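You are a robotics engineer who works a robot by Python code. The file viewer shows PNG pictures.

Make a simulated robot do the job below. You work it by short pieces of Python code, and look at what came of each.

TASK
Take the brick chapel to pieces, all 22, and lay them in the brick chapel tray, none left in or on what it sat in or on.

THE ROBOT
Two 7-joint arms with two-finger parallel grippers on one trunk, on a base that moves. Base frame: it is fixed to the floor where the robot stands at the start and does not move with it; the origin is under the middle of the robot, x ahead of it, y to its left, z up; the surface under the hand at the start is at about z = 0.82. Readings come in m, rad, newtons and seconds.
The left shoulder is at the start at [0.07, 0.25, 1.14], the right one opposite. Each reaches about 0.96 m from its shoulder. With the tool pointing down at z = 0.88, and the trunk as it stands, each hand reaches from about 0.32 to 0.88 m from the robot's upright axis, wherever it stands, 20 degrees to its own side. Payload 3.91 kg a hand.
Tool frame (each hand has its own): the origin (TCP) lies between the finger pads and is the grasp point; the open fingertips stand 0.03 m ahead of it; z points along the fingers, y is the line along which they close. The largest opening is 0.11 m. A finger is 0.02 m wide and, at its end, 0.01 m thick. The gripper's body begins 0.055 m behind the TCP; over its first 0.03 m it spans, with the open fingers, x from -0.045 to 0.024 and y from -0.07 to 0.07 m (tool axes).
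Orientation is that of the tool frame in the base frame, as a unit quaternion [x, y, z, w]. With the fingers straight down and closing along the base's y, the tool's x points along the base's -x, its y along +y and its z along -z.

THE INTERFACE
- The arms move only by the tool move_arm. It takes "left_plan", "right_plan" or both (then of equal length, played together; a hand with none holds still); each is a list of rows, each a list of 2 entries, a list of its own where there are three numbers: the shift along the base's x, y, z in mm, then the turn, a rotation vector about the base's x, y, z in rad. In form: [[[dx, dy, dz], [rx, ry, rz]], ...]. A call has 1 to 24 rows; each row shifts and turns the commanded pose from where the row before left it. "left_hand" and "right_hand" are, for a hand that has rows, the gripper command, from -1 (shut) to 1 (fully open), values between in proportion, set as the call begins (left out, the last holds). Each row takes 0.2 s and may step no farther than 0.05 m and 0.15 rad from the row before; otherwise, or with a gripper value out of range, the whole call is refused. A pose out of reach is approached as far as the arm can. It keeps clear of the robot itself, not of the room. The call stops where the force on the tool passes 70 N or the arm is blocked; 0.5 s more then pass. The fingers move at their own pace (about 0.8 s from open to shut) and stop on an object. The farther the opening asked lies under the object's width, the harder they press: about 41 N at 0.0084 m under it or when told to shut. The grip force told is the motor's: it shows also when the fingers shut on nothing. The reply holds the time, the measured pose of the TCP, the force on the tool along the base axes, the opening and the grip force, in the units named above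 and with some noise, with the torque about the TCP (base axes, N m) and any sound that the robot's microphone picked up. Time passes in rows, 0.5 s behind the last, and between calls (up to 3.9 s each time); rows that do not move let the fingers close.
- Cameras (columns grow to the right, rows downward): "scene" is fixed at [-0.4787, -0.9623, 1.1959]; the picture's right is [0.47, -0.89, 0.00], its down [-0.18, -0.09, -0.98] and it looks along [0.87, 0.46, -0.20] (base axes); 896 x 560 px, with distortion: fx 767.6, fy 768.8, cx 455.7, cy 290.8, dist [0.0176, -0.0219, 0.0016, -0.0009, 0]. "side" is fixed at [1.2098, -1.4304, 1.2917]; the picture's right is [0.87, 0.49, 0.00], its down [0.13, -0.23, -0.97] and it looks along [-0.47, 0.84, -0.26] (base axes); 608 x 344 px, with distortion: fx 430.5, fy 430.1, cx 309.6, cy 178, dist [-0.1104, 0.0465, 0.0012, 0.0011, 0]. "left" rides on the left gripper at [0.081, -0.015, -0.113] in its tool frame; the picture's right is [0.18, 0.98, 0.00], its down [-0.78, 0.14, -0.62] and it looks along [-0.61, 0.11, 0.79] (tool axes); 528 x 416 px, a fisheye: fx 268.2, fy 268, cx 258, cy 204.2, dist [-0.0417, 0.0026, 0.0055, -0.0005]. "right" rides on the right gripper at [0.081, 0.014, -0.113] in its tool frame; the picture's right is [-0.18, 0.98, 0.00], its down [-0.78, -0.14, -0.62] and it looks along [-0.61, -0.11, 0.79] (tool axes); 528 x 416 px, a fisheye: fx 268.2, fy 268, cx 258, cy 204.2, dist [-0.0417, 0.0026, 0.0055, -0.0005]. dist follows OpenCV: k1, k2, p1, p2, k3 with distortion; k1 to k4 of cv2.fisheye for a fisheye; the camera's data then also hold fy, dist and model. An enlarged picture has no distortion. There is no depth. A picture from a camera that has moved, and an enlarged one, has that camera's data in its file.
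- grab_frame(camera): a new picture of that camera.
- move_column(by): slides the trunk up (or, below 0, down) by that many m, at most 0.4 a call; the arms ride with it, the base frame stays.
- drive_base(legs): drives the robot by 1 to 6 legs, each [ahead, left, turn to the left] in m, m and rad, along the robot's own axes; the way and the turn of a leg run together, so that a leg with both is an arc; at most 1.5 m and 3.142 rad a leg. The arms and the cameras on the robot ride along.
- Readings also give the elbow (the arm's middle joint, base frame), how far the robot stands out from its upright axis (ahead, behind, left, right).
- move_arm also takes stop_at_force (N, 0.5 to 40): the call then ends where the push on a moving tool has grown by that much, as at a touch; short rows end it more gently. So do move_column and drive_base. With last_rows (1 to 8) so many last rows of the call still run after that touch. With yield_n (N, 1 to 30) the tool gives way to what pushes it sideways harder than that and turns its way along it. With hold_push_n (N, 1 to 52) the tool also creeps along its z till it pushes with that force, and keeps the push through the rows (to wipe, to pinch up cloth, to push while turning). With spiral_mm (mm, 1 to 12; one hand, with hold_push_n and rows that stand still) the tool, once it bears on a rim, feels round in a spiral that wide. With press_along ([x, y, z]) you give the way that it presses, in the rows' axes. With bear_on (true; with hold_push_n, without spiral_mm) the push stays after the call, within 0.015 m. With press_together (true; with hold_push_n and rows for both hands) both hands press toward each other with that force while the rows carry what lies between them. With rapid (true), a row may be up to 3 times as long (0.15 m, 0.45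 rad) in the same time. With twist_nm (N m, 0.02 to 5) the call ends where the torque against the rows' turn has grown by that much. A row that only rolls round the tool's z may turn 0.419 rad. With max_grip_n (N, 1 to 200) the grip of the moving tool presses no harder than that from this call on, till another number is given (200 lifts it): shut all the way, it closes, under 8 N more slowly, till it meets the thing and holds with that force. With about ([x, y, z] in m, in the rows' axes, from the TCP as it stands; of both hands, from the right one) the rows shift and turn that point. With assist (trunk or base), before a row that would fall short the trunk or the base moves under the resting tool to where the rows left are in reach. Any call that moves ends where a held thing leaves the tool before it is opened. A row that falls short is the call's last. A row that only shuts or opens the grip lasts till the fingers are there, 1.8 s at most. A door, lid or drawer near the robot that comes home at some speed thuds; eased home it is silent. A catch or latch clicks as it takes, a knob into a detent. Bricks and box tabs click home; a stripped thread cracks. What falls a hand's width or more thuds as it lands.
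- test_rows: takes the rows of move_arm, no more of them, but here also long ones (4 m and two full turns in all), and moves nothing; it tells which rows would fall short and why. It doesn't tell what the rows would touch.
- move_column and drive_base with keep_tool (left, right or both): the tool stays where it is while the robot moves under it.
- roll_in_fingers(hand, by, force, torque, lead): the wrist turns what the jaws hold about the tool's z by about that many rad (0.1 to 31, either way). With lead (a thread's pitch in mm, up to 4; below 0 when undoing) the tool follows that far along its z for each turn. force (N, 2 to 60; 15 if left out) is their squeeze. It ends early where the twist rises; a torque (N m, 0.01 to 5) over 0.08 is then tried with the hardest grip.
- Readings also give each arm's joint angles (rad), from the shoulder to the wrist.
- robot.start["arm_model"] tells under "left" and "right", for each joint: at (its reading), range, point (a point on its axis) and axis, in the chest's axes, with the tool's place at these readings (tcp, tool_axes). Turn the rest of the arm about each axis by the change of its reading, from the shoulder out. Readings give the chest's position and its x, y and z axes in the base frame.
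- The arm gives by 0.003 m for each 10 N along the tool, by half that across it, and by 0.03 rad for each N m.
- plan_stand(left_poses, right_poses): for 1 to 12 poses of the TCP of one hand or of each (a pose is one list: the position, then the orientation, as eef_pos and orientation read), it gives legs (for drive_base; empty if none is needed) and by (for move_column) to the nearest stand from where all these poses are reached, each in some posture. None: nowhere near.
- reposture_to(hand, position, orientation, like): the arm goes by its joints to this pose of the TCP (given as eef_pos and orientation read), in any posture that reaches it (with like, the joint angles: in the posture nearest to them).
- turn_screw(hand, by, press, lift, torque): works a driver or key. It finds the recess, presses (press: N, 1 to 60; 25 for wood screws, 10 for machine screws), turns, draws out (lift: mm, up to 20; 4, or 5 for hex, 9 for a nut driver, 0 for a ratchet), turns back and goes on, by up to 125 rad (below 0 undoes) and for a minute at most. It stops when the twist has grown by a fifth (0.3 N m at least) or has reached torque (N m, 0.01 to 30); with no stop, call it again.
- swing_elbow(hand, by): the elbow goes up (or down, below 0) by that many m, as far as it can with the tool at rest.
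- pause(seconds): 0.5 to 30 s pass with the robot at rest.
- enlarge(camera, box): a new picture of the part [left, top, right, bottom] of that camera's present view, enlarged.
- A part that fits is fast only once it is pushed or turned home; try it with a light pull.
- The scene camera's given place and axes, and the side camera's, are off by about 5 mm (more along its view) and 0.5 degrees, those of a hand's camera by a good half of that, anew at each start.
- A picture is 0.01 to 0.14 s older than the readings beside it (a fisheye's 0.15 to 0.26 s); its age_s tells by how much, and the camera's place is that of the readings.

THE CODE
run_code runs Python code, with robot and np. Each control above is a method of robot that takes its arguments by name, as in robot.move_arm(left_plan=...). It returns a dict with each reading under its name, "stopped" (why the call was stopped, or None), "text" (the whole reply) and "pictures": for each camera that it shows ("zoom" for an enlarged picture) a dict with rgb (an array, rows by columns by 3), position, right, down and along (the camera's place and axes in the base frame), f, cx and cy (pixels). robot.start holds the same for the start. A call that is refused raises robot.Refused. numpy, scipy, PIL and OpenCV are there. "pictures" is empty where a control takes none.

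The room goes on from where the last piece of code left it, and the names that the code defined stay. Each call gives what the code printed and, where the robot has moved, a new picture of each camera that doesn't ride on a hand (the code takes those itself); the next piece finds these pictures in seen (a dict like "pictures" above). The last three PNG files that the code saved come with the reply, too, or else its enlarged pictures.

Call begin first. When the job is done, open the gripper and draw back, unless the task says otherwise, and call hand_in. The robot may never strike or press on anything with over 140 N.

Request:
begin()

```text
The code runs in /workdir/runs/start0.
time_s: 0.0
left_eef_pos: [0.5724, -0.0765, 1.1903]
left_orientation: [0.0, 1.0, 0.0, -0.001]
left_contact_force: [0.1, 0.6, 0.3]
left_wrist_torque: [-0.02, 0.03, 0.0]
left_grip_width: 0.11
left_gripper_force: 0.0
left_joint angles: [1.854, 0.061, -1.314, 1.281, -1.368, 1.904, -1.852]
left_elbow: [0.4532, 0.2544, 1.258]
right_eef_pos: [0.4123, -0.4737, 1.1067]
right_orientation: [0.0, 1.0, 0.0, -0.001]
right_contact_force: [1.2, 0.5, -0.8]
right_wrist_torque: [0.01, -0.03, 0.03]
right_grip_width: 0.1098
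right_gripper_force: 0.0
right_joint angles: [1.279, 1.473, -0.796, 2.051, -1.361, 2.011, -2.527]
right_elbow: [0.1249, -0.6479, 1.1366]
trunk travel left (down, up): [-0.575, 0.365]
robot x, y, heading: [0.0054, 0.0, -0.0]
stands out: [0.622, 0.29, 0.329, 0.724]
chest position: [0.0049, -0.0026, 1.1383]
chest axes: [[1.0, 0.0, -0.0034], [0.0, 1.0, 0.002], [0.0034, -0.002, 1.0]]
at 0 s; pictures: scene, side
```

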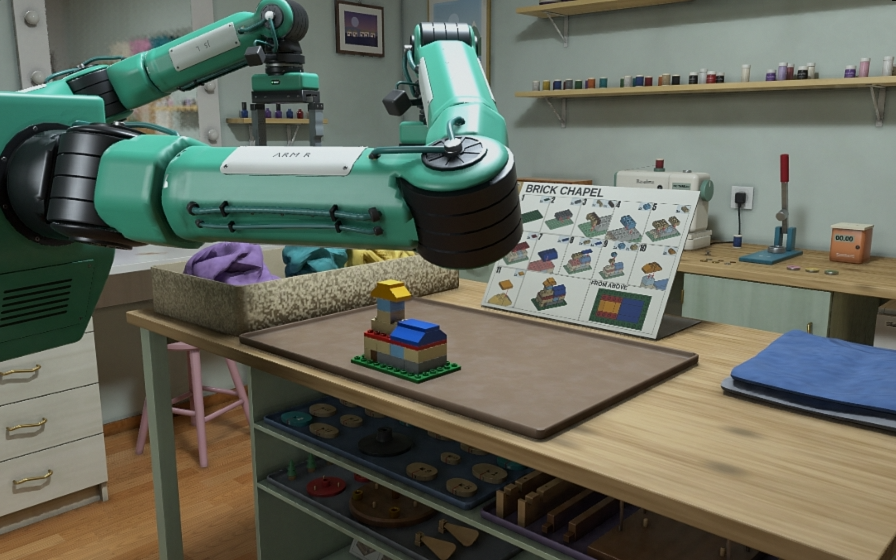

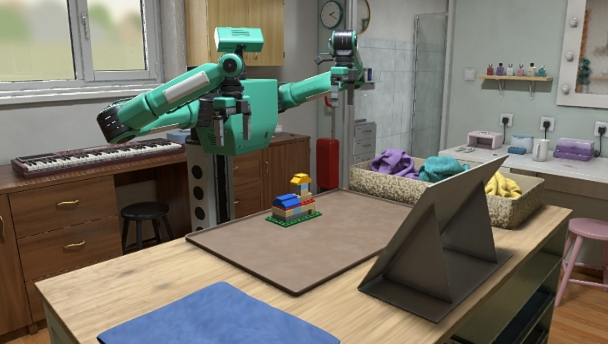

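```python
from PIL import Image
import cv2, json
def save(p, name):
    Image.fromarray(p['rgb']).save(name)
r=robot.enlarge(camera='scene', box=[330,265,490,395]); save(r['pictures']['zoom'],'z1.png')
print(r['pictures']['zoom'].keys(), r['pictures']['zoom']['rgb'].shape)
r=robot.enlarge(camera='scene', box=[475,175,705,345]); save(r['pictures']['zoom'],'z2.png')
r=robot.enlarge(camera='side', box=[250,160,340,235]); save(r['pictures']['zoom'],'z3.png')
print(robot.start.keys())
print(robot.start['arm_model'])
```

```text
dict_keys(['position', 'right', 'down', 'along', 'f', 'cx', 'cy', 'age_s', 'rgb']) (563, 896, 3)
dict_keys(['stopped', 'text', 'time_s', 'left_eef_pos', 'left_orientation', 'left_contact_force', 'left_wrist_torque', 'left_grip_width', 'left_gripper_force', 'left_joint angles', 'left_elbow', 'right_eef_pos', 'right_orientation', 'right_contact_force', 'right_wrist_torque', 'right_grip_width', 'right_gripper_force', 'right_joint angles', 'right_elbow', 'trunk travel left (down, up)', 'robot x, y, heading', 'stands out', 'chest position', 'chest axes', 'pictures', 'arm_model'])
{'left': {'at': [1.85337, 0.06178, -1.31458, 1.2802, -1.36816, 1.90415, -1.85249], 'range': [[-1.15192, 2.96706], [-0.40143, 2.56563], [-2.56563, 2.56563], [0.03491, 2.51327], [-2.86234, 2.86234], [-2.00713, 2.00713], [-3.00197, 3.00197]], 'point': [[0.0661, 0.1767, 0.0002], [0.0661, 0.2523, 0.0], [0.181, 0.2598, 0.0338], [0.4488, 0.258, 0.1179], [0.4981, 0.1573, 0.161], [0.5637, -0.0708, 0.2445], [0.5641, -0.071, 0.1895]], 'axis': [[0.0, -1.0, 0.002], [-0.2822, 0.002, 0.9594], [-0.9575, -0.0623, -0.2815], [0.288, -0.2548, -0.9231], [-0.2607, 0.9067, -0.3316], [0.9606, 0.278, 0.0048], [-0.0059, 0.003, 1.0]], 'slides': [False, False, False, False, False, False, False], 'tcp': [0.5649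, -0.0714, 0.0545], 'tool_axes': [[-1.0, -0.0001, -0.0059], [0.0, 1.0, -0.003], [0.0059, -0.003, -1.0]]}, 'right': {'at': [1.27968, 1.47323, -0.79517, 2.05163, -1.36066, 2.01062, -2.52811], 'range': [[-1.15192, 2.96706], [-0.40143, 2.56563], [-2.56563, 2.56563], [0.03491, 2.51327], [-2.86234, 2.86234], [-2.00713, 2.00713], [-3.00197, 3.00197]], 'point': [[0.0661, -0.1721, 0.0009], [0.0661, -0.2477, 0.0011], [0.0773, -0.3671, -0.002], [0.1211, -0.6444, 0.0002], [0.2181, -0.5995, 0.0548], [0.4036, -0.4679, 0.1625], [0.4039, -0.4681, 0.1075]], 'axis': [[0.0, -1.0, 0.002], [-0.2838, -0.002, -0.9589], [0.0934, -0.9953, -0.0256], [-0.4655, -0.0664, 0.8825], [0.7371, 0.5229, 0.4282], [-0.5762, 0.8173, -0.0061], [0.0057, -0.0035, -1.0]], 'slides': [False, False, False, False, False, False, False], 'tcp': [0.4047, -0.4686, -0.0275], 'tool_axes': [[-1.0, -0.0005, -0.0057], [-0.0005, 1.0, -0.0035], [0.0057, -0.0035, -1.0]]}}
at 0 s; pictures: z1.png, z2.png, z3.png
```

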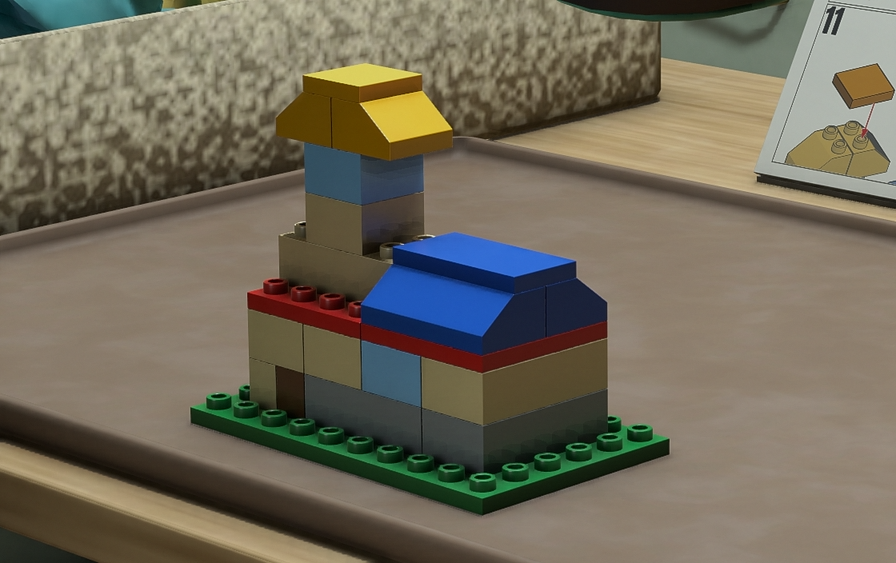

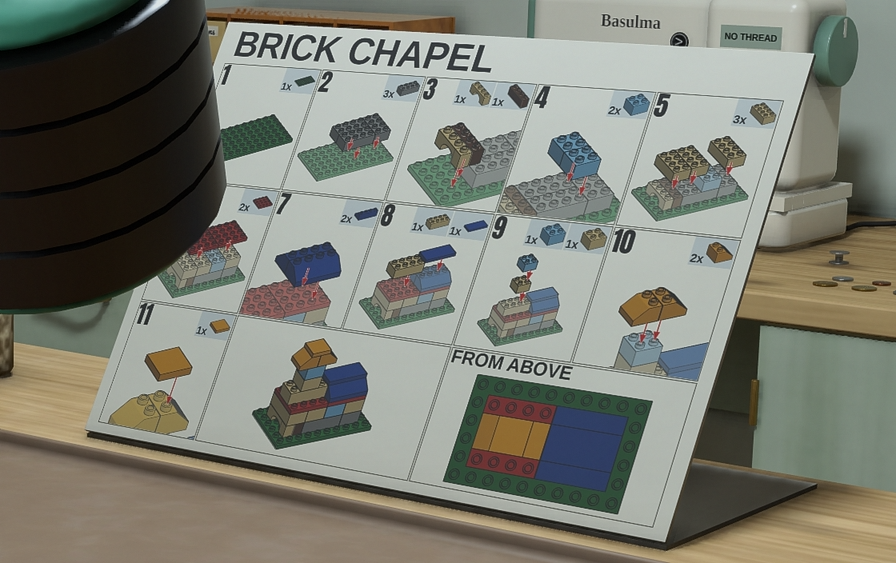

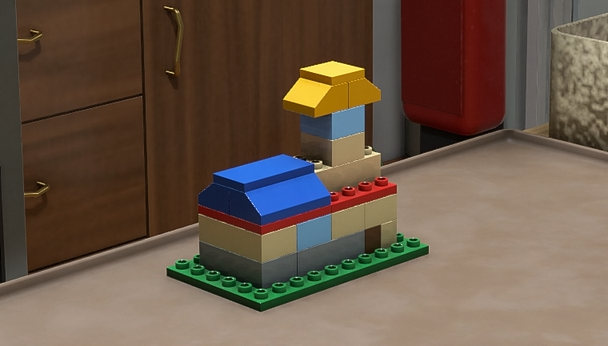

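```python
r=robot.enlarge(camera='scene', box=[520,190,620,250]); save(r['pictures']['zoom'],'z1.png')
r=robot.enlarge(camera='scene', box=[595,192,700,250]); save(r['pictures']['zoom'],'z2.png')
r=robot.enlarge(camera='scene', box=[500,228,610,290]); save(r['pictures']['zoom'],'z3.png')
```

```text
at 0 s; pictures: z1.png, z2.png, z3.png
```

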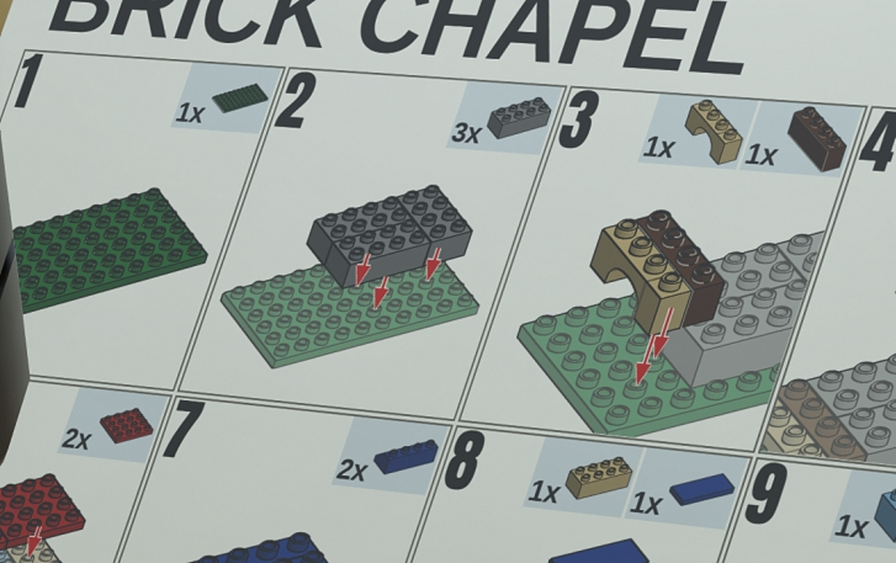

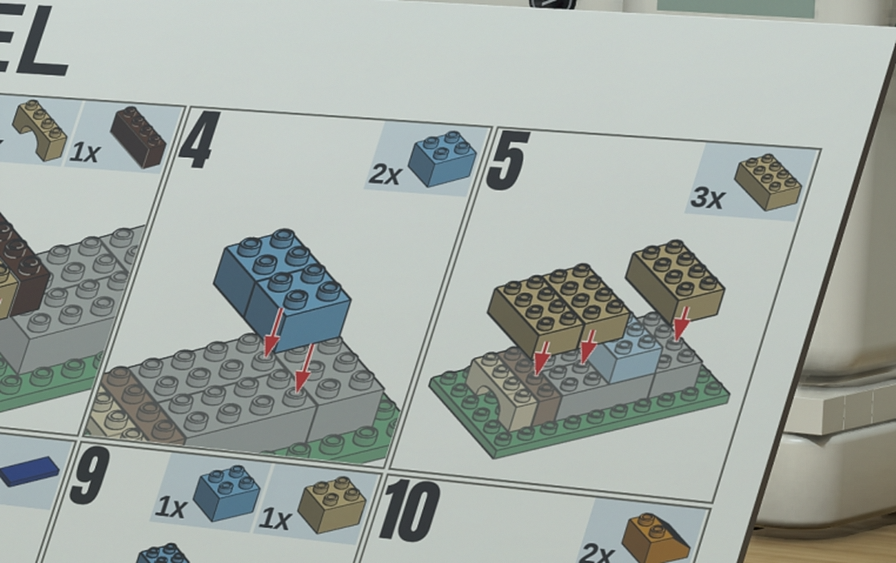

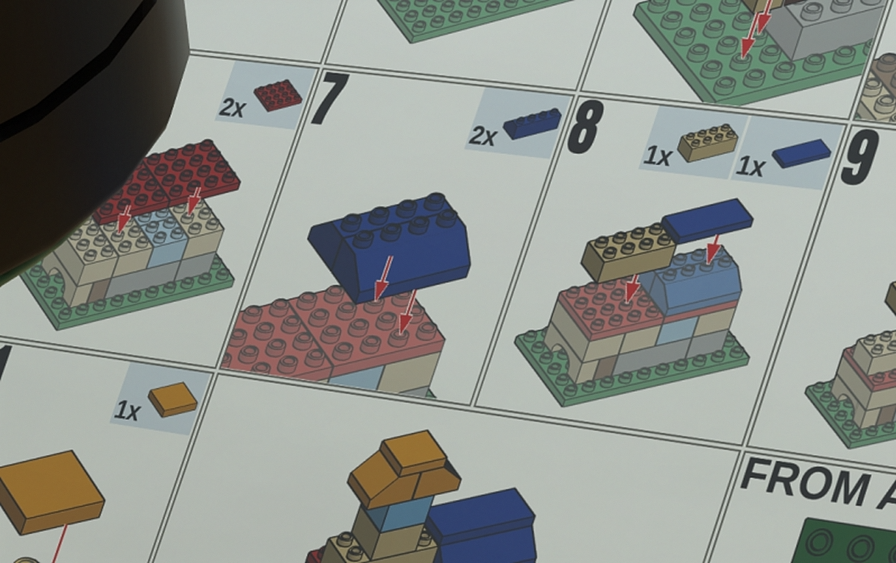

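```python
r=robot.grab_frame(camera='left'); save(r['pictures']['left'],'l.png'); print({k:v for k,v in r['pictures']['left'].items() if k!='rgb'})
r=robot.grab_frame(camera='right'); save(r['pictures']['right'],'r.png')
r=robot.enlarge(camera='scene', box=[580,230,690,300]); save(r['pictures']['zoom'],'z3.png')
print({k:v for k,v in robot.start['pictures']['scene'].items() if k!='rgb'})
```

```text
{'position': array([ 0.4926, -0.0911,  1.3026]), 'right': array([-0.1783,  0.984 ,  0.0012]), 'down': array([0.7748, 0.1396, 0.6166]), 'along': array([ 0.6066,  0.1108, -0.7873]), 'f': 268.2, 'cx': 258.0, 'cy': 204.2, 'fy': 268.0, 'dist': array([-0.0417,  0.0026,  0.0055, -0.0005]), 'model': 'fisheye', 'age_s': 0.186}
{'position': array([-0.4787, -0.9623,  1.1959]), 'right': array([ 0.4654, -0.8851,  0.    ]), 'down': array([-0.1753, -0.0922, -0.9802]), 'along': array([ 0.8676,  0.4561, -0.1981]), 'f': 767.6, 'cx': 455.7, 'cy': 290.8, 'fy': 768.8, 'dist': array([ 0.0176, -0.0219,  0.0016, -0.0009,  0.    ]), 'model': 'radial', 'age_s': 0.075}
at 0 s; pictures: l.png, r.png, z3.png
```

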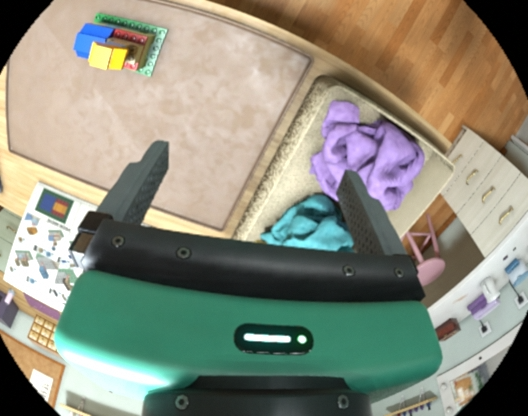

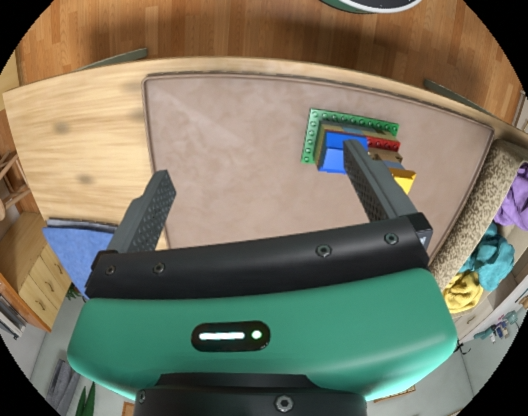

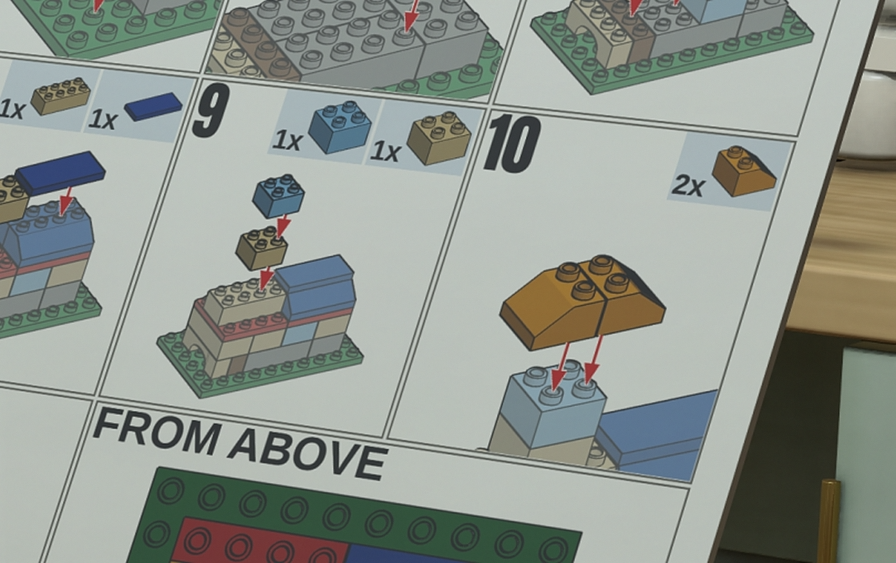

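```python
from scipy.spatial.transform import Rotation as Rot
from scipy.optimize import least_squares
def proj(c,P):
    P=np.atleast_2d(np.array(P,float)); d=P-np.array(c['position'])
    X=d@np.array(c['right']);Y=d@np.array(c['down']);Z=d@np.array(c['along'])
    fx=c['f'];fy=c.get('fy',fx); m=c.get('model')
    if m=='fisheye':
        r=np.hypot(X,Y);th=np.arctan2(r,Z);k=c['dist']
        td=th*(1+k[0]*th**2+k[1]*th**4+k[2]*th**6+k[3]*th**8)
        x=X/np.maximum(r,1e-12)*td;y=Y/np.maximum(r,1e-12)*td
    else:
        x=X/Z;y=Y/Z
        if m=='radial':
            k1,k2,p1,p2,k3=c['dist'];r2=x*x+y*y;s=1+k1*r2+k2*r2**2+k3*r2**3
            x,y=x*s+2*p1*x*y+p2*(r2+2*x*x),y*s+p1*(r2+2*y*y)+2*p2*x*y
    return np.stack([fx*x+c['cx'],fy*y+c['cy']],1)
def ray(c,uv):
    x=(uv[0]-c['cx'])/c['f'];y=(uv[1]-c['cy'])/c.get('fy',c['f']);m=c.get('model')
    if m=='fisheye':
        td=np.hypot(x,y);th=td;k=c['dist']
        for i in range(20): th=td/(1+k[0]*th**2+k[1]*th**4+k[2]*th**6+k[3]*th**8)
        d=np.array([x/td*np.sin(th),y/td*np.sin(th),np.cos(th)])
    else:
        if m=='radial':
            x,y=cv2.undistortPoints(np.array([[[x,y]]],float),np.eye(3),np.array(c['dist'],float))[0,0]
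        d=np.array([x,y,1.])
    d=d[0]*np.array(c['right'])+d[1]*np.array(c['down'])+d[2]*np.array(c['along'])
    return d/np.linalg.norm(d)
def onz(c,uv,z):
    d=ray(c,uv);p=np.array(c['position']);return p+d*(z-p[2])/d[2]
zs=robot.enlarge(camera='scene', box=[330,265,490,395])['pictures']['zoom']
zd=robot.enlarge(camera='side', box=[250,160,340,235])['pictures']['zoom']
print({k:v for k,v in zs.items() if k!='rgb'})
# u: tower end 0 -> nave end 10 ; v: robot side 0 -> far side 6 ; h in plates (3 a brick)
S=[((0,0,1),(191,408)),((10,0,1),(484,499)),((10,6,1),(669,438)),((10,0,0),(484,514)),((9,1,7),(483,372)),((9,5,7),(608,338)),((1,1,8),(248,293)),((2,2,21),(303,74)),((4,2,21),(362,86)),((4,4,21),(423,74)),((2,4,21),(365,63)),((9,2,12),(516,277)),((9,4,12),(576,261))]
D=[((10,0,1),(166,267)),((10,6,1),(261,302)),((0,6,1),(429,246)),((9,5,7),(262,235)),((9,1,7),(198,214)),((4,4,21),(332,77)),((2,4,21),(365,70)),((4,2,21),(300,69))]
def W(p,q):
    x0,y0,z0,a,pit,ph=p;q=np.atleast_2d(np.array(q,float))
    eu=np.array([np.sin(a),-np.cos(a),0]);ev=np.array([np.cos(a),np.sin(a),0])
    return np.array([x0,y0,z0])+np.outer((q[:,0]-5)*pit,eu)+np.outer((q[:,1]-3)*pit,ev)+np.outer(q[:,2]*ph,[0,0,1])
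def res(p):
    return np.concatenate([(proj(zs,W(p,[s[0] for s in S]))-[s[1] for s in S]).ravel(),(proj(zd,W(p,[s[0] for s in D]))-[s[1] for s in D]).ravel()])
o=least_squares(res,[0.4,-0.3,0.82,0,0.016,0.0064]);print(o.x,np.round(o.fun,1))
for cam,L in((zs,S),(zd,D)):
    o2=least_squares(lambda p:(proj(cam,W(list(p[:4])+[0.016,p[4]],[s[0] for s in L]))-[s[1] for s in L]).ravel(),[0.4,-0.3,0.82,0,0.0064]);print(o2.x,np.round(o2.fun,1))
sc=robot.start['pictures']['scene']
for uv in [(240,338),(541,432),(698,355),(440,296)]: print(onz(sc,uv,0.83))
for uv in [(127,313),(896,555)]: print(onz(sc,uv,0.82))
```

```text
{'position': array([-0.4787, -0.9623,  1.1959]), 'right': array([ 0.4654, -0.8851,  0.    ]), 'down': array([-0.1753, -0.0922, -0.9802]), 'along': array([ 0.8676,  0.4561, -0.1981]), 'f': 3333.8, 'cx': 646.1, 'cy': 111.7, 'age_s': 0.075}
[ 0.54297453 -0.33301269  0.82755998 -0.26941277  0.0158788   0.00640714] [  1.6   3.7   0.3   2.2   1.6   4.2   0.5   4.9   1.3   4.7   1.3   3.7
   1.2   3.6   1.5   5.1  -0.2   4.3   2.4   4.4   3.    4.6  -0.3   3.1
   2.6   3.2   3.  -10.9   3.1 -10.2   3.2 -12.5   2.8 -11.3   2.9 -12.
   2.5 -13.    2.8 -14.2   2.  -13.1]
[ 0.55259859 -0.32646394  0.82528448 -0.26456692  0.00648777] [ 0.2  0.8 -0.1 -1.6 -0.1  0.4  0.1  1.1  0.5  0.6 -0.3 -0.3 -0.3  0.2
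 -0.1  0.9 -1.6 -0.1  0.6  0.   1.   0.4 -1.2 -1.2  1.2 -1.1]
[ 0.53411247 -0.32209747  0.81457557 -0.27608249  0.00640595] [ 0.8 -0.1 -0.5  1.1  0.3 -1.4 -0.4  0.8  0.6 -0.4 -0.3  0.5  0.1 -0.8
 -0.5  0.2]
[0.55137094 0.02837913 0.83      ]
[ 0.38038015 -0.63216809  0.83      ]
[ 0.82928473 -0.74077935  0.83      ]
[ 1.05278231 -0.11590054  0.83      ]
[0.6256854  0.41986596 0.82      ]
[ 0.27858041 -1.01988215  0.82      ]
at 0 s; pictures: 011_zoom.png, 012_zoom.png
```

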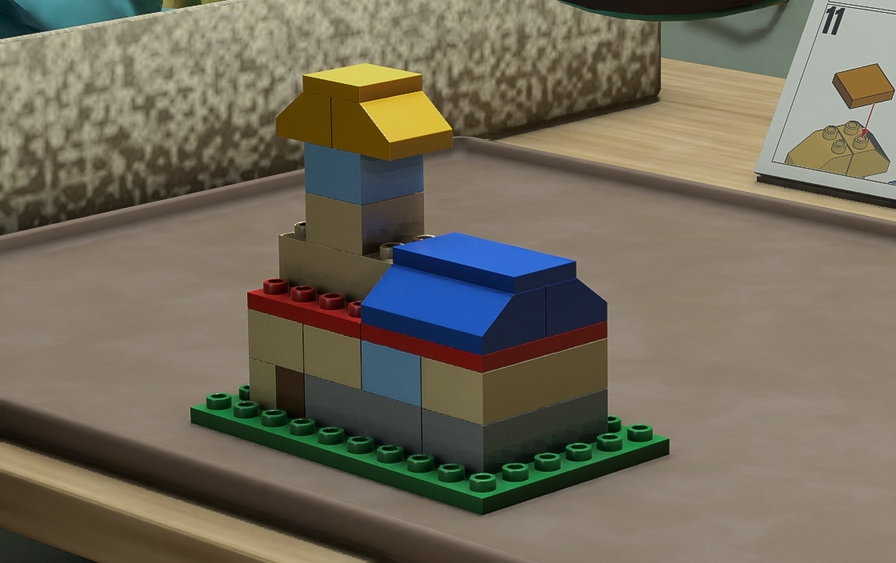

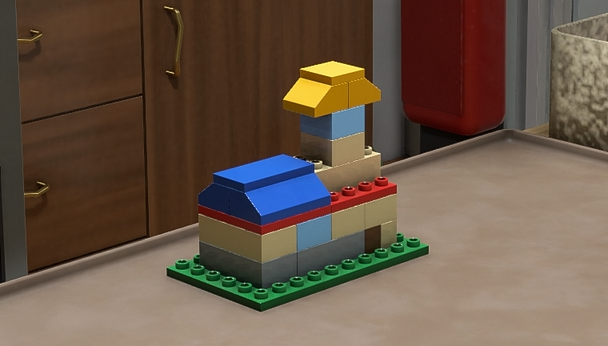

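```python
st=dict(robot.start)
LOG=[]
def upd(r):
    global st
    for k,v in r.items():
        if k not in('pictures',): st[k]=v
    LOG.append(r.get('text'))
    return r
def pos(h): return np.array(st[h+'_eef_pos'],float)
def rot(h): return Rot.from_quat(st[h+'_orientation'])
def show(r=None):
    for h in('left','right'):
        print(h,'p',np.round(pos(h),4),'F',st[h+'_contact_force'],'T',st[h+'_wrist_torque'],'w',st[h+'_grip_width'],'g',st[h+'_gripper_force'])
    if r is not None and r.get('stopped'): print('STOPPED',r['stopped'])
def frame(c):
    r=robot.grab_frame(camera=c);upd(r);return r['pictures'][c]
def zoom(c,box):
    r=robot.enlarge(camera=c,box=[int(b) for b in box]);return r['pictures']['zoom']
sd=robot.start['pictures']['side']
print('stool',onz(sd,(143,210),0.45),onz(sd,(143,210),0.6))
rc=frame('right')
print('base front',onz(rc,(370,14),0.1),onz(rc,(370,14),0.3))
for uv in[(10,92),(150,62),(280,57),(420,88),(500,128)]: print('edge',onz(rc,uv,0.82))
for uv in[(143,77),(492,125),(280,72)]: print('tray',onz(rc,uv,0.83))
for uv in[(309,108),(398,123),(302,162)]: print('plate',onz(rc,uv,0.83))
save(zoom('side',[0,120,300,300]),'z1.png')
save(zoom('scene',[230,270,720,560]),'z2.png')
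r=robot.pause(seconds=0.5);print(r['text'])
```

```text
stool [-0.83956206  0.18350388  0.45      ] [-0.47434368 -0.10411117  0.6       ]
base front [0.291697   0.01982852 0.1       ] [ 0.29859039 -0.06535514  0.3       ]
edge [ 0.25155461 -0.96995526  0.82      ]
edge [ 0.33699527 -0.62576648  0.82      ]
edge [ 0.37733443 -0.43340403  0.82      ]
edge [ 0.44099245 -0.19914309  0.82      ]
edge [0.52279856 0.04989089 0.82      ]
tray [ 0.35629047 -0.63991151  0.83      ]
tray [0.51084282 0.00447431 0.83      ]
tray [ 0.39891673 -0.43762491  0.83      ]
plate [ 0.46131501 -0.4024066   0.83      ]
plate [ 0.50086152 -0.24844924  0.83      ]
plate [ 0.55457776 -0.42312155  0.83      ]
time_s: 0.5
left_eef_pos: [0.5721, -0.0751, 1.1891]
left_orientation: [0.0, 1.0, 0.0, -0.001]
left_contact_force: [0.1, -0.8, -0.3]
left_mean force: [0.1, 0.2, 0.28]
left_wrist_torque: [0.0, 0.01, 0.02]
left_grip_width: 0.11
left_gripper_force: 0.0
left_joint angles: [1.854, 0.061, -1.314, 1.281, -1.367, 1.906, -1.852]
left_elbow: [0.4532, 0.2544, 1.258]
right_eef_pos: [0.412, -0.4738, 1.1064]
right_orientation: [0.0, 1.0, 0.001, -0.001]
right_contact_force: [0.5, 0.4, -0.1]
right_mean force: [0.23, -0.21, 0.2]
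right_wrist_torque: [0.0, -0.02, 0.0]
right_grip_width: 0.1098
right_gripper_force: 0.0
right_joint angles: [1.279, 1.475, -0.796, 2.051, -1.36, 2.009, -2.529]
right_elbow: [0.1249, -0.6479, 1.1366]
trunk travel left (down, up): [-0.575, 0.365]
robot x, y, heading: [0.0054, 0.0, -0.0]
stands out: [0.621, 0.29, 0.329, 0.724]
chest position: [0.0048, -0.0026, 1.1383]
chest axes: [[1.0, 0.0, -0.0033], [0.0, 1.0, 0.002], [0.0033, -0.002, 1.0]]
at 1 s; pictures: scene, side, z1.png, z2.png
```

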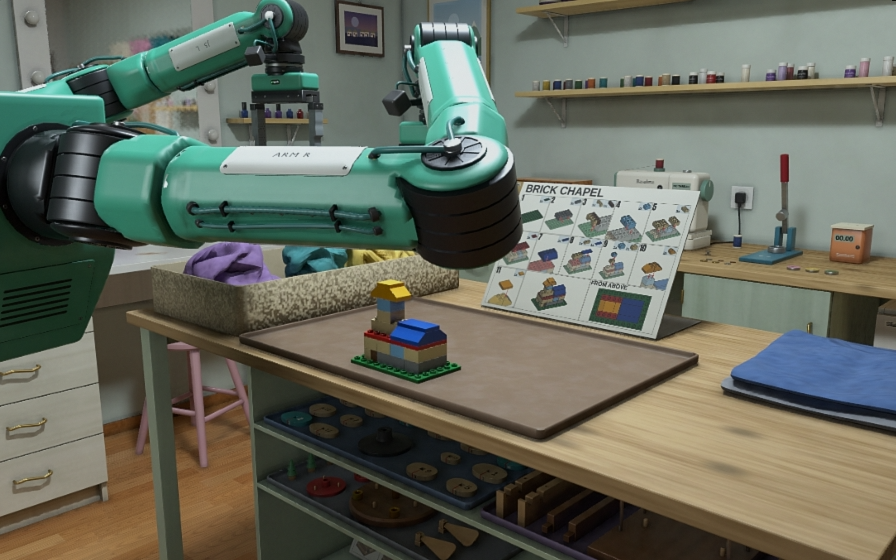

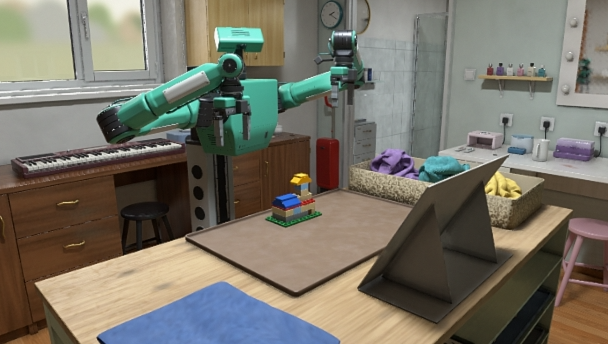

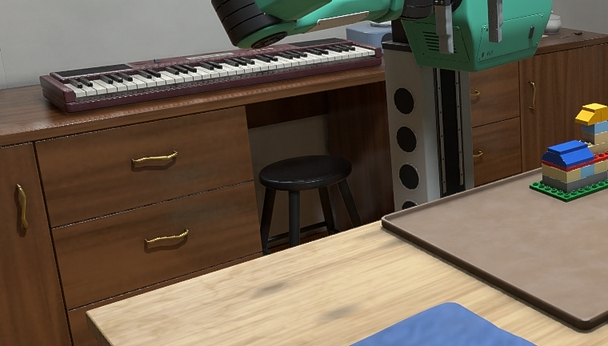

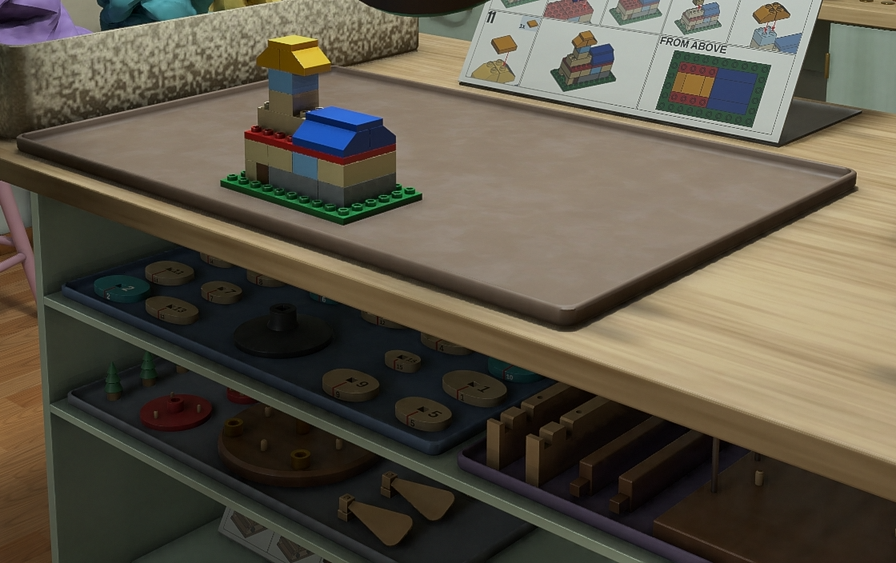

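```python
r=upd(robot.drive_base(legs=[[0,0,-0.26],[0.02,-0.18,0]]));print(r['text'])
lc=frame('left');rc=frame('right');save(lc,'l.png');save(rc,'r.png')
```

```text
time_s: 3.4
left_eef_pos: [0.5079, -0.4041, 1.1892]
left_orientation: [0.129, 0.992, 0.003, -0.001]
left_contact_force: [0.1, 0.0, -0.1]
left_wrist_torque: [0.01, -0.01, -0.02]
left_grip_width: 0.11
left_gripper_force: 0.1
left_joint angles: [1.854, 0.059, -1.314, 1.279, -1.367, 1.906, -1.852]
left_elbow: [0.4774, -0.0539, 1.2572]
right_eef_pos: [0.2505, -0.7464, 1.1068]
right_orientation: [0.13, 0.992, 0.002, 0.0]
right_contact_force: [0.1, -0.3, 0.7]
right_wrist_torque: [-0.01, -0.04, 0.02]
right_grip_width: 0.1098
right_gripper_force: 0.0
right_joint angles: [1.279, 1.475, -0.796, 2.051, -1.36, 2.011, -2.529]
right_elbow: [-0.0712, -0.8381, 1.1369]
trunk travel left (down, up): [-0.575, 0.365]
robot x, y, heading: [-0.0259, -0.1812, -0.254]
stands out: [0.621, 0.29, 0.328, 0.725]
chest position: [-0.0235, -0.186, 1.1387]
chest axes: [[0.9664, -0.2571, -0.0034], [0.2571, 0.9664, 0.003], [0.0025, -0.0037, 1.0]]
at 3 s; pictures: scene, side, l.png, r.png
```

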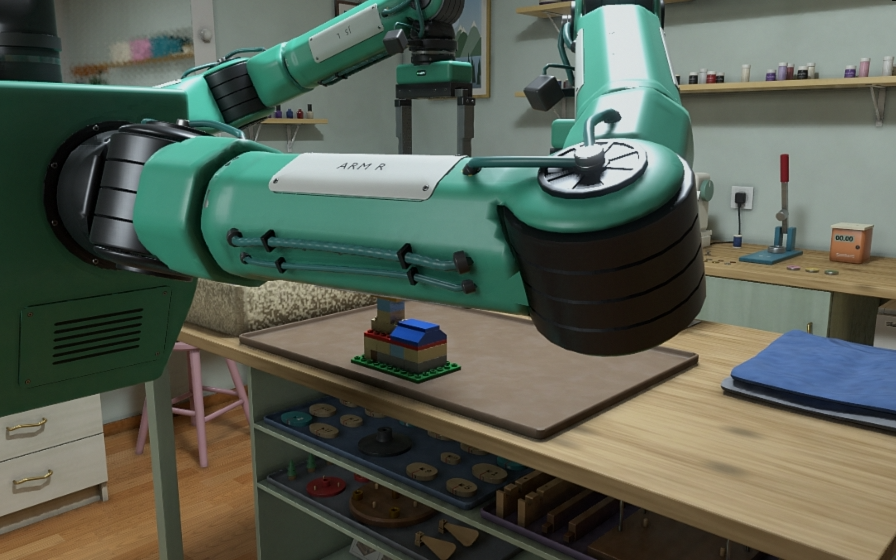

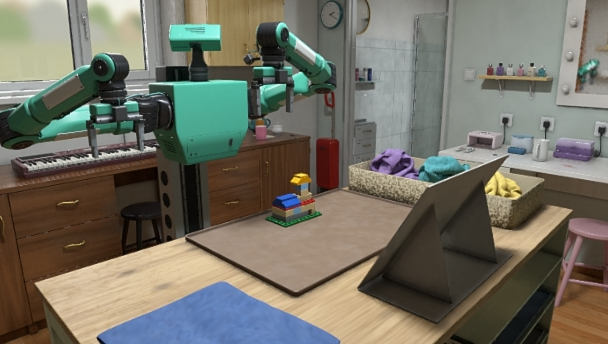

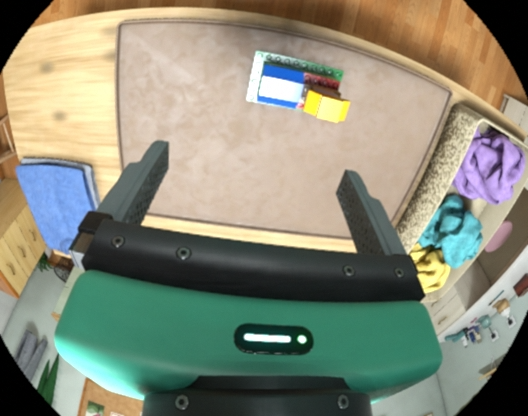

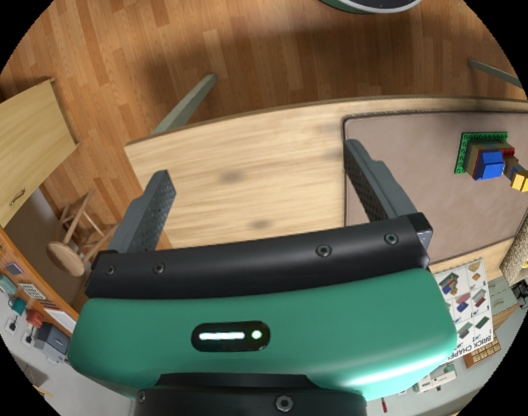

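```python
def T(h,q): return pos(h)+rot(h).apply(np.array(q,float))
def draw(img,c,P,col=(255,0,0),r=2):
    for p in proj(c,P): cv2.circle(img,(int(round(p[0])),int(round(p[1]))),r,col,-1)
z=zoom('scene',[340,0,560,160]);im=z['rgb'].copy()
draw(im,z,T('left',[[0,0,0],[0,0.055,0.03],[0,-0.055,0.03],[0,0,-0.055],[0.081,-0.015,-0.113]]));Image.fromarray(im).save('z1.png')
z=zoom('side',[60,50,180,170]);im=z['rgb'].copy()
draw(im,z,T('right',[[0,0,0],[0,0.055,0.03],[0,-0.055,0.03],[0,0,-0.055],[0.081,0.015,-0.113]]));Image.fromarray(im).save('z2.png')
z=zoom('left',[200,20,400,160]);save(z,'z3.png');print({k:v for k,v in z.items() if k!='rgb'},z['rgb'].shape)
```

```text
{'position': array([ 0.4257, -0.3972,  1.3029]), 'right': array([0.0812, 0.9967, 0.004 ]), 'down': array([ 0.7871, -0.0665,  0.6133]), 'along': array([ 0.6115, -0.0467, -0.7899]), 'f': 512.0, 'cx': 139.1, 'cy': 559.1, 'age_s': 0.204} (528, 528, 3)
at 3 s; pictures: z1.png, z2.png, z3.png
```

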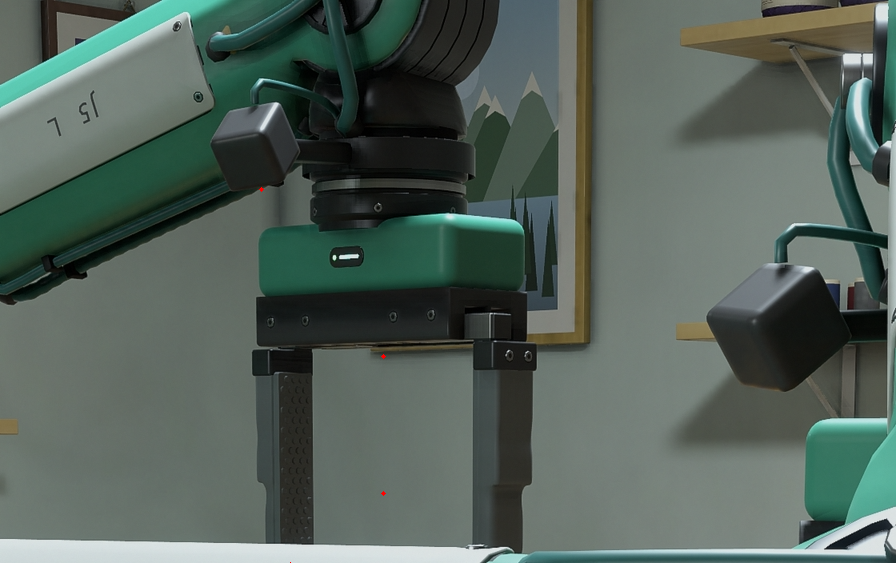

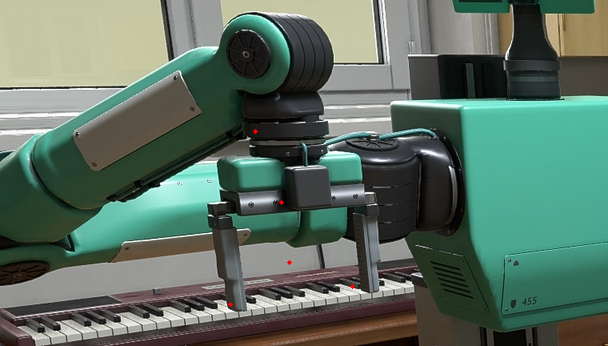

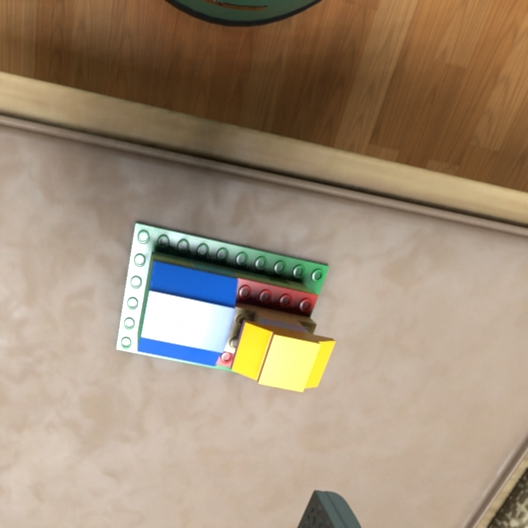

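```python
from scipy.spatial import ConvexHull
from scipy.ndimage import map_coordinates, gaussian_filter
PIT=0.016;PH=0.0064
PC={'base':(0,10,0,6,0,1),'arch':(1,2,1,5,1,4),'brown':(2,3,1,5,1,4),'grayN':(3,7,1,3,1,4),'grayF':(3,7,3,5,1,4),'grayE':(7,9,1,5,1,4),
'tanA':(1,3,1,5,4,7),'tanB':(3,5,1,5,4,7),'lbN':(5,7,1,3,4,7),'lbF':(5,7,3,5,4,7),'tanE':(7,9,1,5,4,7),
'redA':(1,5,1,5,7,8),'redB':(5,9,1,5,7,8),'tanT':(1,5,2,4,8,11),'slN':(5,9,1,3,8,11),'slF':(5,9,3,5,8,11),'btile':(5,9,2,4,11,12),
'tan22':(2,4,2,4,11,14),'lb22':(2,4,2,4,14,17),'ysA':(1,3,2,4,17,20),'ysB':(3,5,2,4,17,20),'ytile':(2,4,2,4,20,21)}
SL={'slN':('v',-1),'slF':('v',1),'ysA':('u',-1),'ysB':('u',1)}
def L(u,v,h): return np.array([(v-3)*PIT,-(u-5)*PIT,h*PH])   # chapel frame: x ahead, y left, z up
def poly(n):
    u0,u1,v0,v1,h0,h1=PC[n]
    if n not in SL: V=[L(u,v,h) for u in(u0,u1) for v in(v0,v1) for h in(h0,h1)]
    else:
        ax,s=SL[n];V=[L(u,v,h0) for u in(u0,u1) for v in(v0,v1)]
        if ax=='v':
            lo,hi=(v0,v1) if s<0 else (v1,v0)
            for u in(u0,u1): V+=[L(u,lo,h0+1),L(u,(v0+v1)/2,h1),L(u,hi,h1)]
        else:
            lo,hi=(u0,u1) if s<0 else (u1,u0)
            for v in(v0,v1): V+=[L(lo,v,h0+1),L((u0+u1)/2,v,h1),L(hi,v,h1)]
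    V=np.array(V);H=ConvexHull(V);E=np.unique(np.round(H.equations,6),axis=0)
    on=np.abs(V@E[:,:3].T+E[:,3])<1e-5
    ed=[(i,j) for i in range(len(V)) for j in range(i) if (on[i]&on[j]).sum()>=2]
    return V,E,ed
POLY={n:poly(n) for n in PC}
present=list(PC)
def Tm(p):  # x,y,z,yaw[,rx,ry]
    R=Rot.from_rotvec([0,0,p[3]])
    if len(p)>4: R=R*Rot.from_rotvec([p[4],p[5],0])
    return np.array(p[:3]),R
def occluded(o,P,Es,shrink=0.0003):
    occ=np.zeros(len(P),bool);D=P-o
    for E in Es:
        a=E[:,:3]@o+E[:,3]+shrink;b=D@E[:,:3].T
        with np.errstate(divide='ignore',invalid='ignore'): t=-a/b
        t0=np.max(np.where(b<0,t,0),1);t1=np.min(np.where(b>0,t,1),1)
        occ|=(t0<t1)
    return occ
def boxE(lo,hi):
    return np.array([[-1,0,0,lo[0]],[0,-1,0,lo[1]],[0,0,-1,lo[2]],[1,0,0,-hi[0]],[0,1,0,-hi[1]],[0,0,1,-hi[2]]],float)
def handboxes(w,m=0.0):
    B=[([-0.01,w/2,-0.0],[0.01,w/2+0.010,0.03]),([-0.01,-w/2-0.010,0.0],[0.01,-w/2,0.03]),
       ([-0.011,w/2,-0.055],[0.011,w/2+0.016,0.0]),([-0.011,-w/2-0.016,-0.055],[0.011,-w/2,0.0]),
       ([-0.024,-0.07,-0.113],[0.024,0.07,-0.055]),([-0.045,-0.02,-0.095],[-0.024,0.02,-0.06]),
       ([-0.035,-0.035,-0.23],[0.035,0.035,-0.113]),([0.06,-0.035,-0.145],[0.105,0.035,-0.105])]
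    return [(np.array(a)-m,np.array(b)+m) for a,b in B]
def hands_now(): return {h:(pos(h),rot(h),st[h+'_grip_width']) for h in('left','right')}
def vis_edges(c,p,names=None,step=0.002,hands=None,occn=None):
    names=names or present;t,R=Tm(p);o=R.inv().apply(np.array(c['position'])-t)
    P=[];D=[]
    for n in names:
        V,E,ed=POLY[n]
        for i,j in ed:
            l=np.linalg.norm(V[j]-V[i]);k=max(2,int(l/step))
            for s in (np.arange(k)+0.5)/k:
                if 0.0012<s*l<l-0.0012: P.append(V[i]+s*(V[j]-V[i]));D.append((V[j]-V[i])/l)
    P=np.array(P);D=np.array(D)
    _,ix=np.unique(np.round(P,4),axis=0,return_index=True);P=P[ix];D=D[ix]
    ok=~occluded(o,P,[POLY[n][1] for n in (occn or names)])
    P=P[ok];D=D[ok]
    if hands:
        Pw=t+R.apply(P);ok=np.ones(len(P),bool)
        for h,(hp,hR,w) in hands.items():
            oo=hR.inv().apply(np.array(c['position'])-hp);PP=hR.inv().apply(Pw-hp)
            Es=[boxE(a,b) for a,b in handboxes(w,0.003)]
            Es=[E for E in Es if not (E[:,:3]@oo+E[:,3]<0).all()]
            ok&=~occluded(oo,PP,Es,0)
        P=P[ok];D=D[ok]
    return P,D
def overlay(c,p,names=None,col=(255,0,255),hands=None,scale=1):
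    im=c['rgb'].copy()
    if scale!=1: im=cv2.resize(im,None,fx=scale,fy=scale,interpolation=cv2.INTER_CUBIC)
    P,D=vis_edges(c,p,names,0.0012,hands);t,R=Tm(p)
    for q in proj(c,t+R.apply(P)):
        x,y=int(round((q[0]+.5)*scale-.5)),int(round((q[1]+.5)*scale-.5))
        if 0<=x<im.shape[1] and 0<=y<im.shape[0]: im[y,x]=col
    return im
PSI=-0.265
RT=Rot.from_rotvec([0,0,PSI])
DOWN=Rot.from_quat([0,1,0,0])
def rows_between(p0,R0,p1,R1,ds=0.045,da=0.13,n=None):
    dp=np.array(p1)-p0;rv=(R1*R0.inv()).as_rotvec()
    if n is None: n=max(1,int(np.ceil(max(np.linalg.norm(dp)/ds,np.linalg.norm(rv)/da))))
    return [[list(map(float,dp*1000/n)),list(map(float,rv/n))] for i in range(n)]
Z=[[0,0,0],[0,0,0]]
def mv(**k):
    r=upd(robot.move_arm(**k))
    if r.get('stopped'): print('STOPPED:',r['stopped'])
    extra=[l for l in r['text'].split('\n') if not l.startswith(('time_s','left_','right_','trunk travel','robot x','stands out','chest '))]
    if extra: print('>>',extra)
    return r
def goto(h,p,R=None,ds=0.045,da=0.13,hand=None,**k):
    R=rot(h) if R is None else R
    rows=rows_between(pos(h),rot(h),p,R,ds,da)
    while rows:
        kk=dict(k);kk[h+'_plan']=rows[:24];rows=rows[24:]
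        if hand is not None: kk[h+'_hand']=hand
        r=mv(**kk)
        if r.get('stopped'): break
    return r
def err(h,p,R): return np.round((pos(h)-p)*1000,1),np.round((rot(h)*R.inv()).as_rotvec(),3)
CP=np.array([0.53,-0.335,0.823,-0.265])
def CW(q): t,R=Tm(CP);return t+R.apply(q)
def zoom_at(cam,Pw,half,c=None):
    c=c or (frame(cam) if cam in('left','right') else robot.start['pictures'][cam])
    q=proj(c,Pw)[0];z=zoom(cam,[q[0]-half,q[1]-half,q[0]+half,q[1]+half]);z['hands']=hands_now();z['cam']=cam;return z
zl=zoom_at('left',CW([0,0,0.05]),70)
Image.fromarray(overlay(zl,CP)).save('z1.png')
print(zl['rgb'].shape,zl['f'])
```

```text
(528, 528, 3) 692.8
at 3 s; pictures: z1.png
```

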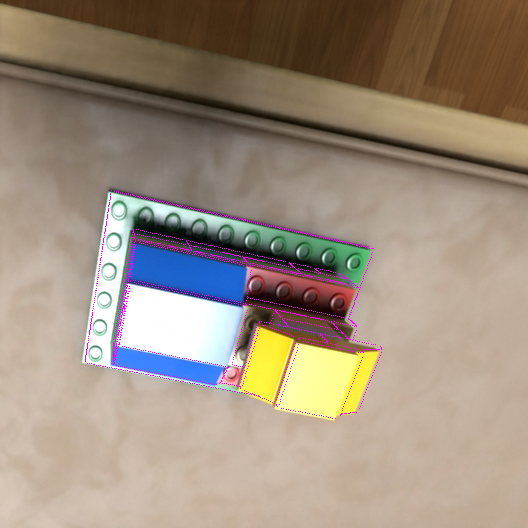

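```python
def poly2(n):
    V,E,ed=poly(n);F=[]
    for e in E:
        if not any(np.abs(e-f).max()<1e-4 for f in F): F.append(e)
    E=np.array(F);on=np.abs(V@E[:,:3].T+E[:,3])<1e-5
    return V,E,[(i,j) for i in range(len(V)) for j in range(i) if (on[i]&on[j]).sum()>=2]
POLY={n:poly2(n) for n in PC}
print([len(POLY[n][2]) for n in PC])
def RY(yaw,tilt=0,roll=0):
    # fingers down, camera on the robot side at yaw 0; yaw about z (table frame); tilt>0: camera side goes up, fingers point toward camera side
    return RT*Rot.from_rotvec([0,0,yaw])*DOWN*Rot.from_rotvec([0,tilt,0])*Rot.from_rotvec([roll,0,0])
views=[zl]
def viewpose(R,target,q=(0.03,0,0.15)): return target-R.apply(q)
tg=CW([0,0,0.05])
for yaw,tilt in[(0,0),(-1.0,0),(-1.57,-0.5),(0.8,0)]:
    R=RY(yaw,tilt);p=viewpose(R,tg,(0.0,0,0.17));print(np.round(p,3))
    t=robot.test_rows(left_plan=rows_between(pos('left'),rot('left'),p,R,n=4));print(t['text'])
```

```text
[12, 12, 12, 12, 12, 12, 12, 12, 12, 12, 12, 12, 12, 12, 15, 15, 12, 12, 12, 15, 15, 12]
[ 0.53  -0.335  1.043]
every row is in reach
[ 0.53  -0.335  1.043]
every row is in reach
[ 0.551 -0.256  1.022]
left hand would fall short: row 3, 4 (row 3: joint 7 at its end (1 is at the shoulder); short by 0.007 m and 0.052 rad; another posture of the arm reaches the last pose; with assist the robot looks for a place from which the rows are in reach)
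[ 0.53  -0.335  1.043]
every row is in reach
at 3 s; pictures: scene, side
```

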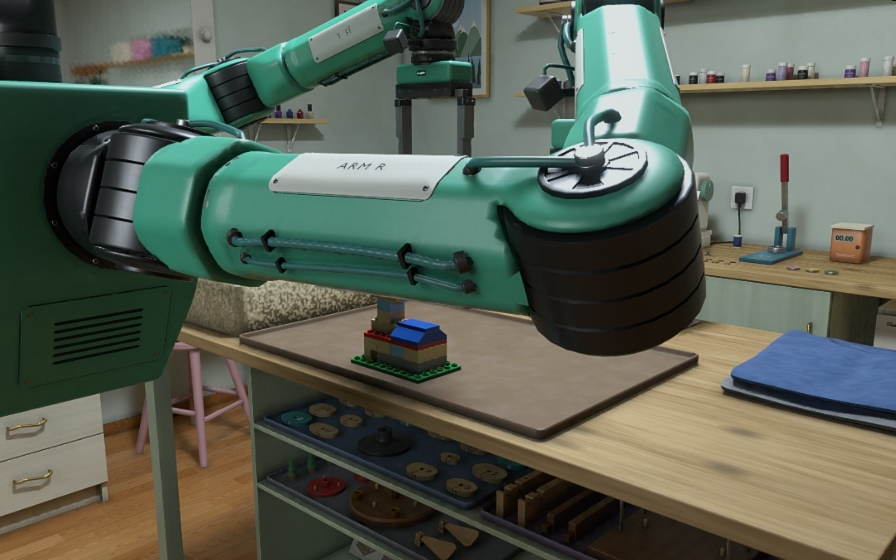

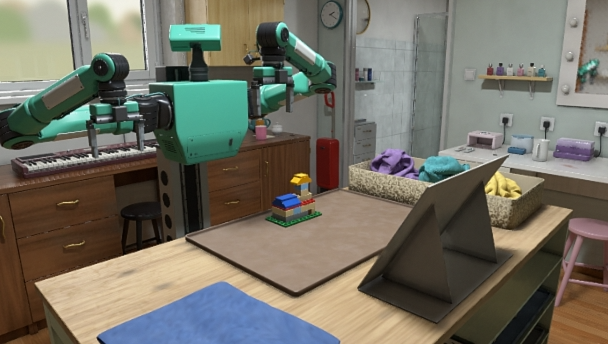

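```python
def settle(h,p,R,n=2):
    for i in range(n):
        e=np.linalg.norm(pos(h)-p);a=(rot(h)*R.inv()).magnitude()
        if e<0.0007 and a<0.005: break
        mv(**{h+'_plan':rows_between(pos(h),rot(h),p,R)+[Z]})
ims=[]
for yaw,tilt in[(0,0),(-0.8,0),(0.8,0),(1.57,0),(1.57,0.6),(1.57,1.1)]:
    R=RY(yaw,tilt);p=viewpose(R,tg,(0.0,0,0.17))
    if tilt>0.5: p=viewpose(R,tg,(-0.02,0,0.19))
    r=goto('left',p,R);upd(robot.pause(seconds=0.5));print(err('left',p,R),st['left_joint angles'],st['left_elbow'])
    z=zoom_at('left',tg,100);views.append(z);ims.append(overlay(z,CP,hands=z['hands']))
def sheet(ims,name,cols=3):
    h=max(i.shape[0] for i in ims);w=max(i.shape[1] for i in ims);rows=(len(ims)+cols-1)//cols
    S=np.zeros((rows*h,min(cols,len(ims))*w,3),np.uint8)
    for k,i in enumerate(ims): S[k//cols*h:k//cols*h+i.shape[0],k%cols*w:k%cols*w+i.shape[1]]=i
    Image.fromarray(S).save(name)
sheet(ims,'z1.png')
```

```text
>> ["left joints allow a turn about the tool's z of: [1.047, -5.411]"]
(array([-1.2,  5.2,  2.1]), array([-0.005, -0.005, -0.004])) [1.742, 0.309, -1.536, 1.597, -1.412, 1.646, -1.852] [0.4978, 0.0465, 1.2046]
>> ["left joints allow a turn about the tool's z of: [0.349, -5.76]"]
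(array([ 0.8, -1.2, -0.7]), array([0.005, 0.009, 0.004])) [1.71, 0.288, -1.513, 1.573, -1.433, 1.669, -2.646] [0.5013, 0.0362, 1.1941]
>> ["left joints allow a turn about the tool's z of: [1.92, -4.538]"]
(array([-1.3, -1.2,  0.6]), array([ 0.007, -0.002,  0.002])) [1.773, 0.286, -1.587, 1.574, -1.381, 1.614, -1.056] [0.4996, 0.0311, 1.2154]
>> ["left joints allow a turn about the tool's z of: [2.618, -3.84]"]
(array([-0.8,  0.3, -0.7]), array([ 0.001, -0.002, -0.008])) [1.798, 0.291, -1.62, 1.58, -1.356, 1.585, -0.298] [0.4954, 0.0407, 1.2213]
>> ["left joints allow a turn about the tool's z of: [2.443, -4.189]"]
(array([ 1.1, -1. ,  2.3]), array([-0.001,  0.003,  0.002])) [1.566, 0.73, -1.408, 1.789, -1.237, 1.206, -0.548] [0.4697, 0.2052, 1.1415]
>> ["left joints allow a turn about the tool's z of: [2.094, -4.887]"]
(array([ 0.6,  2.5, -0.2]), array([ 0.   , -0.003, -0.   ])) [1.138, 0.963, -1.194, 1.777, -0.885, 0.949, -1.11] [0.4042, 0.2896, 1.0471]
at 18 s; pictures: scene, side, z1.png
```

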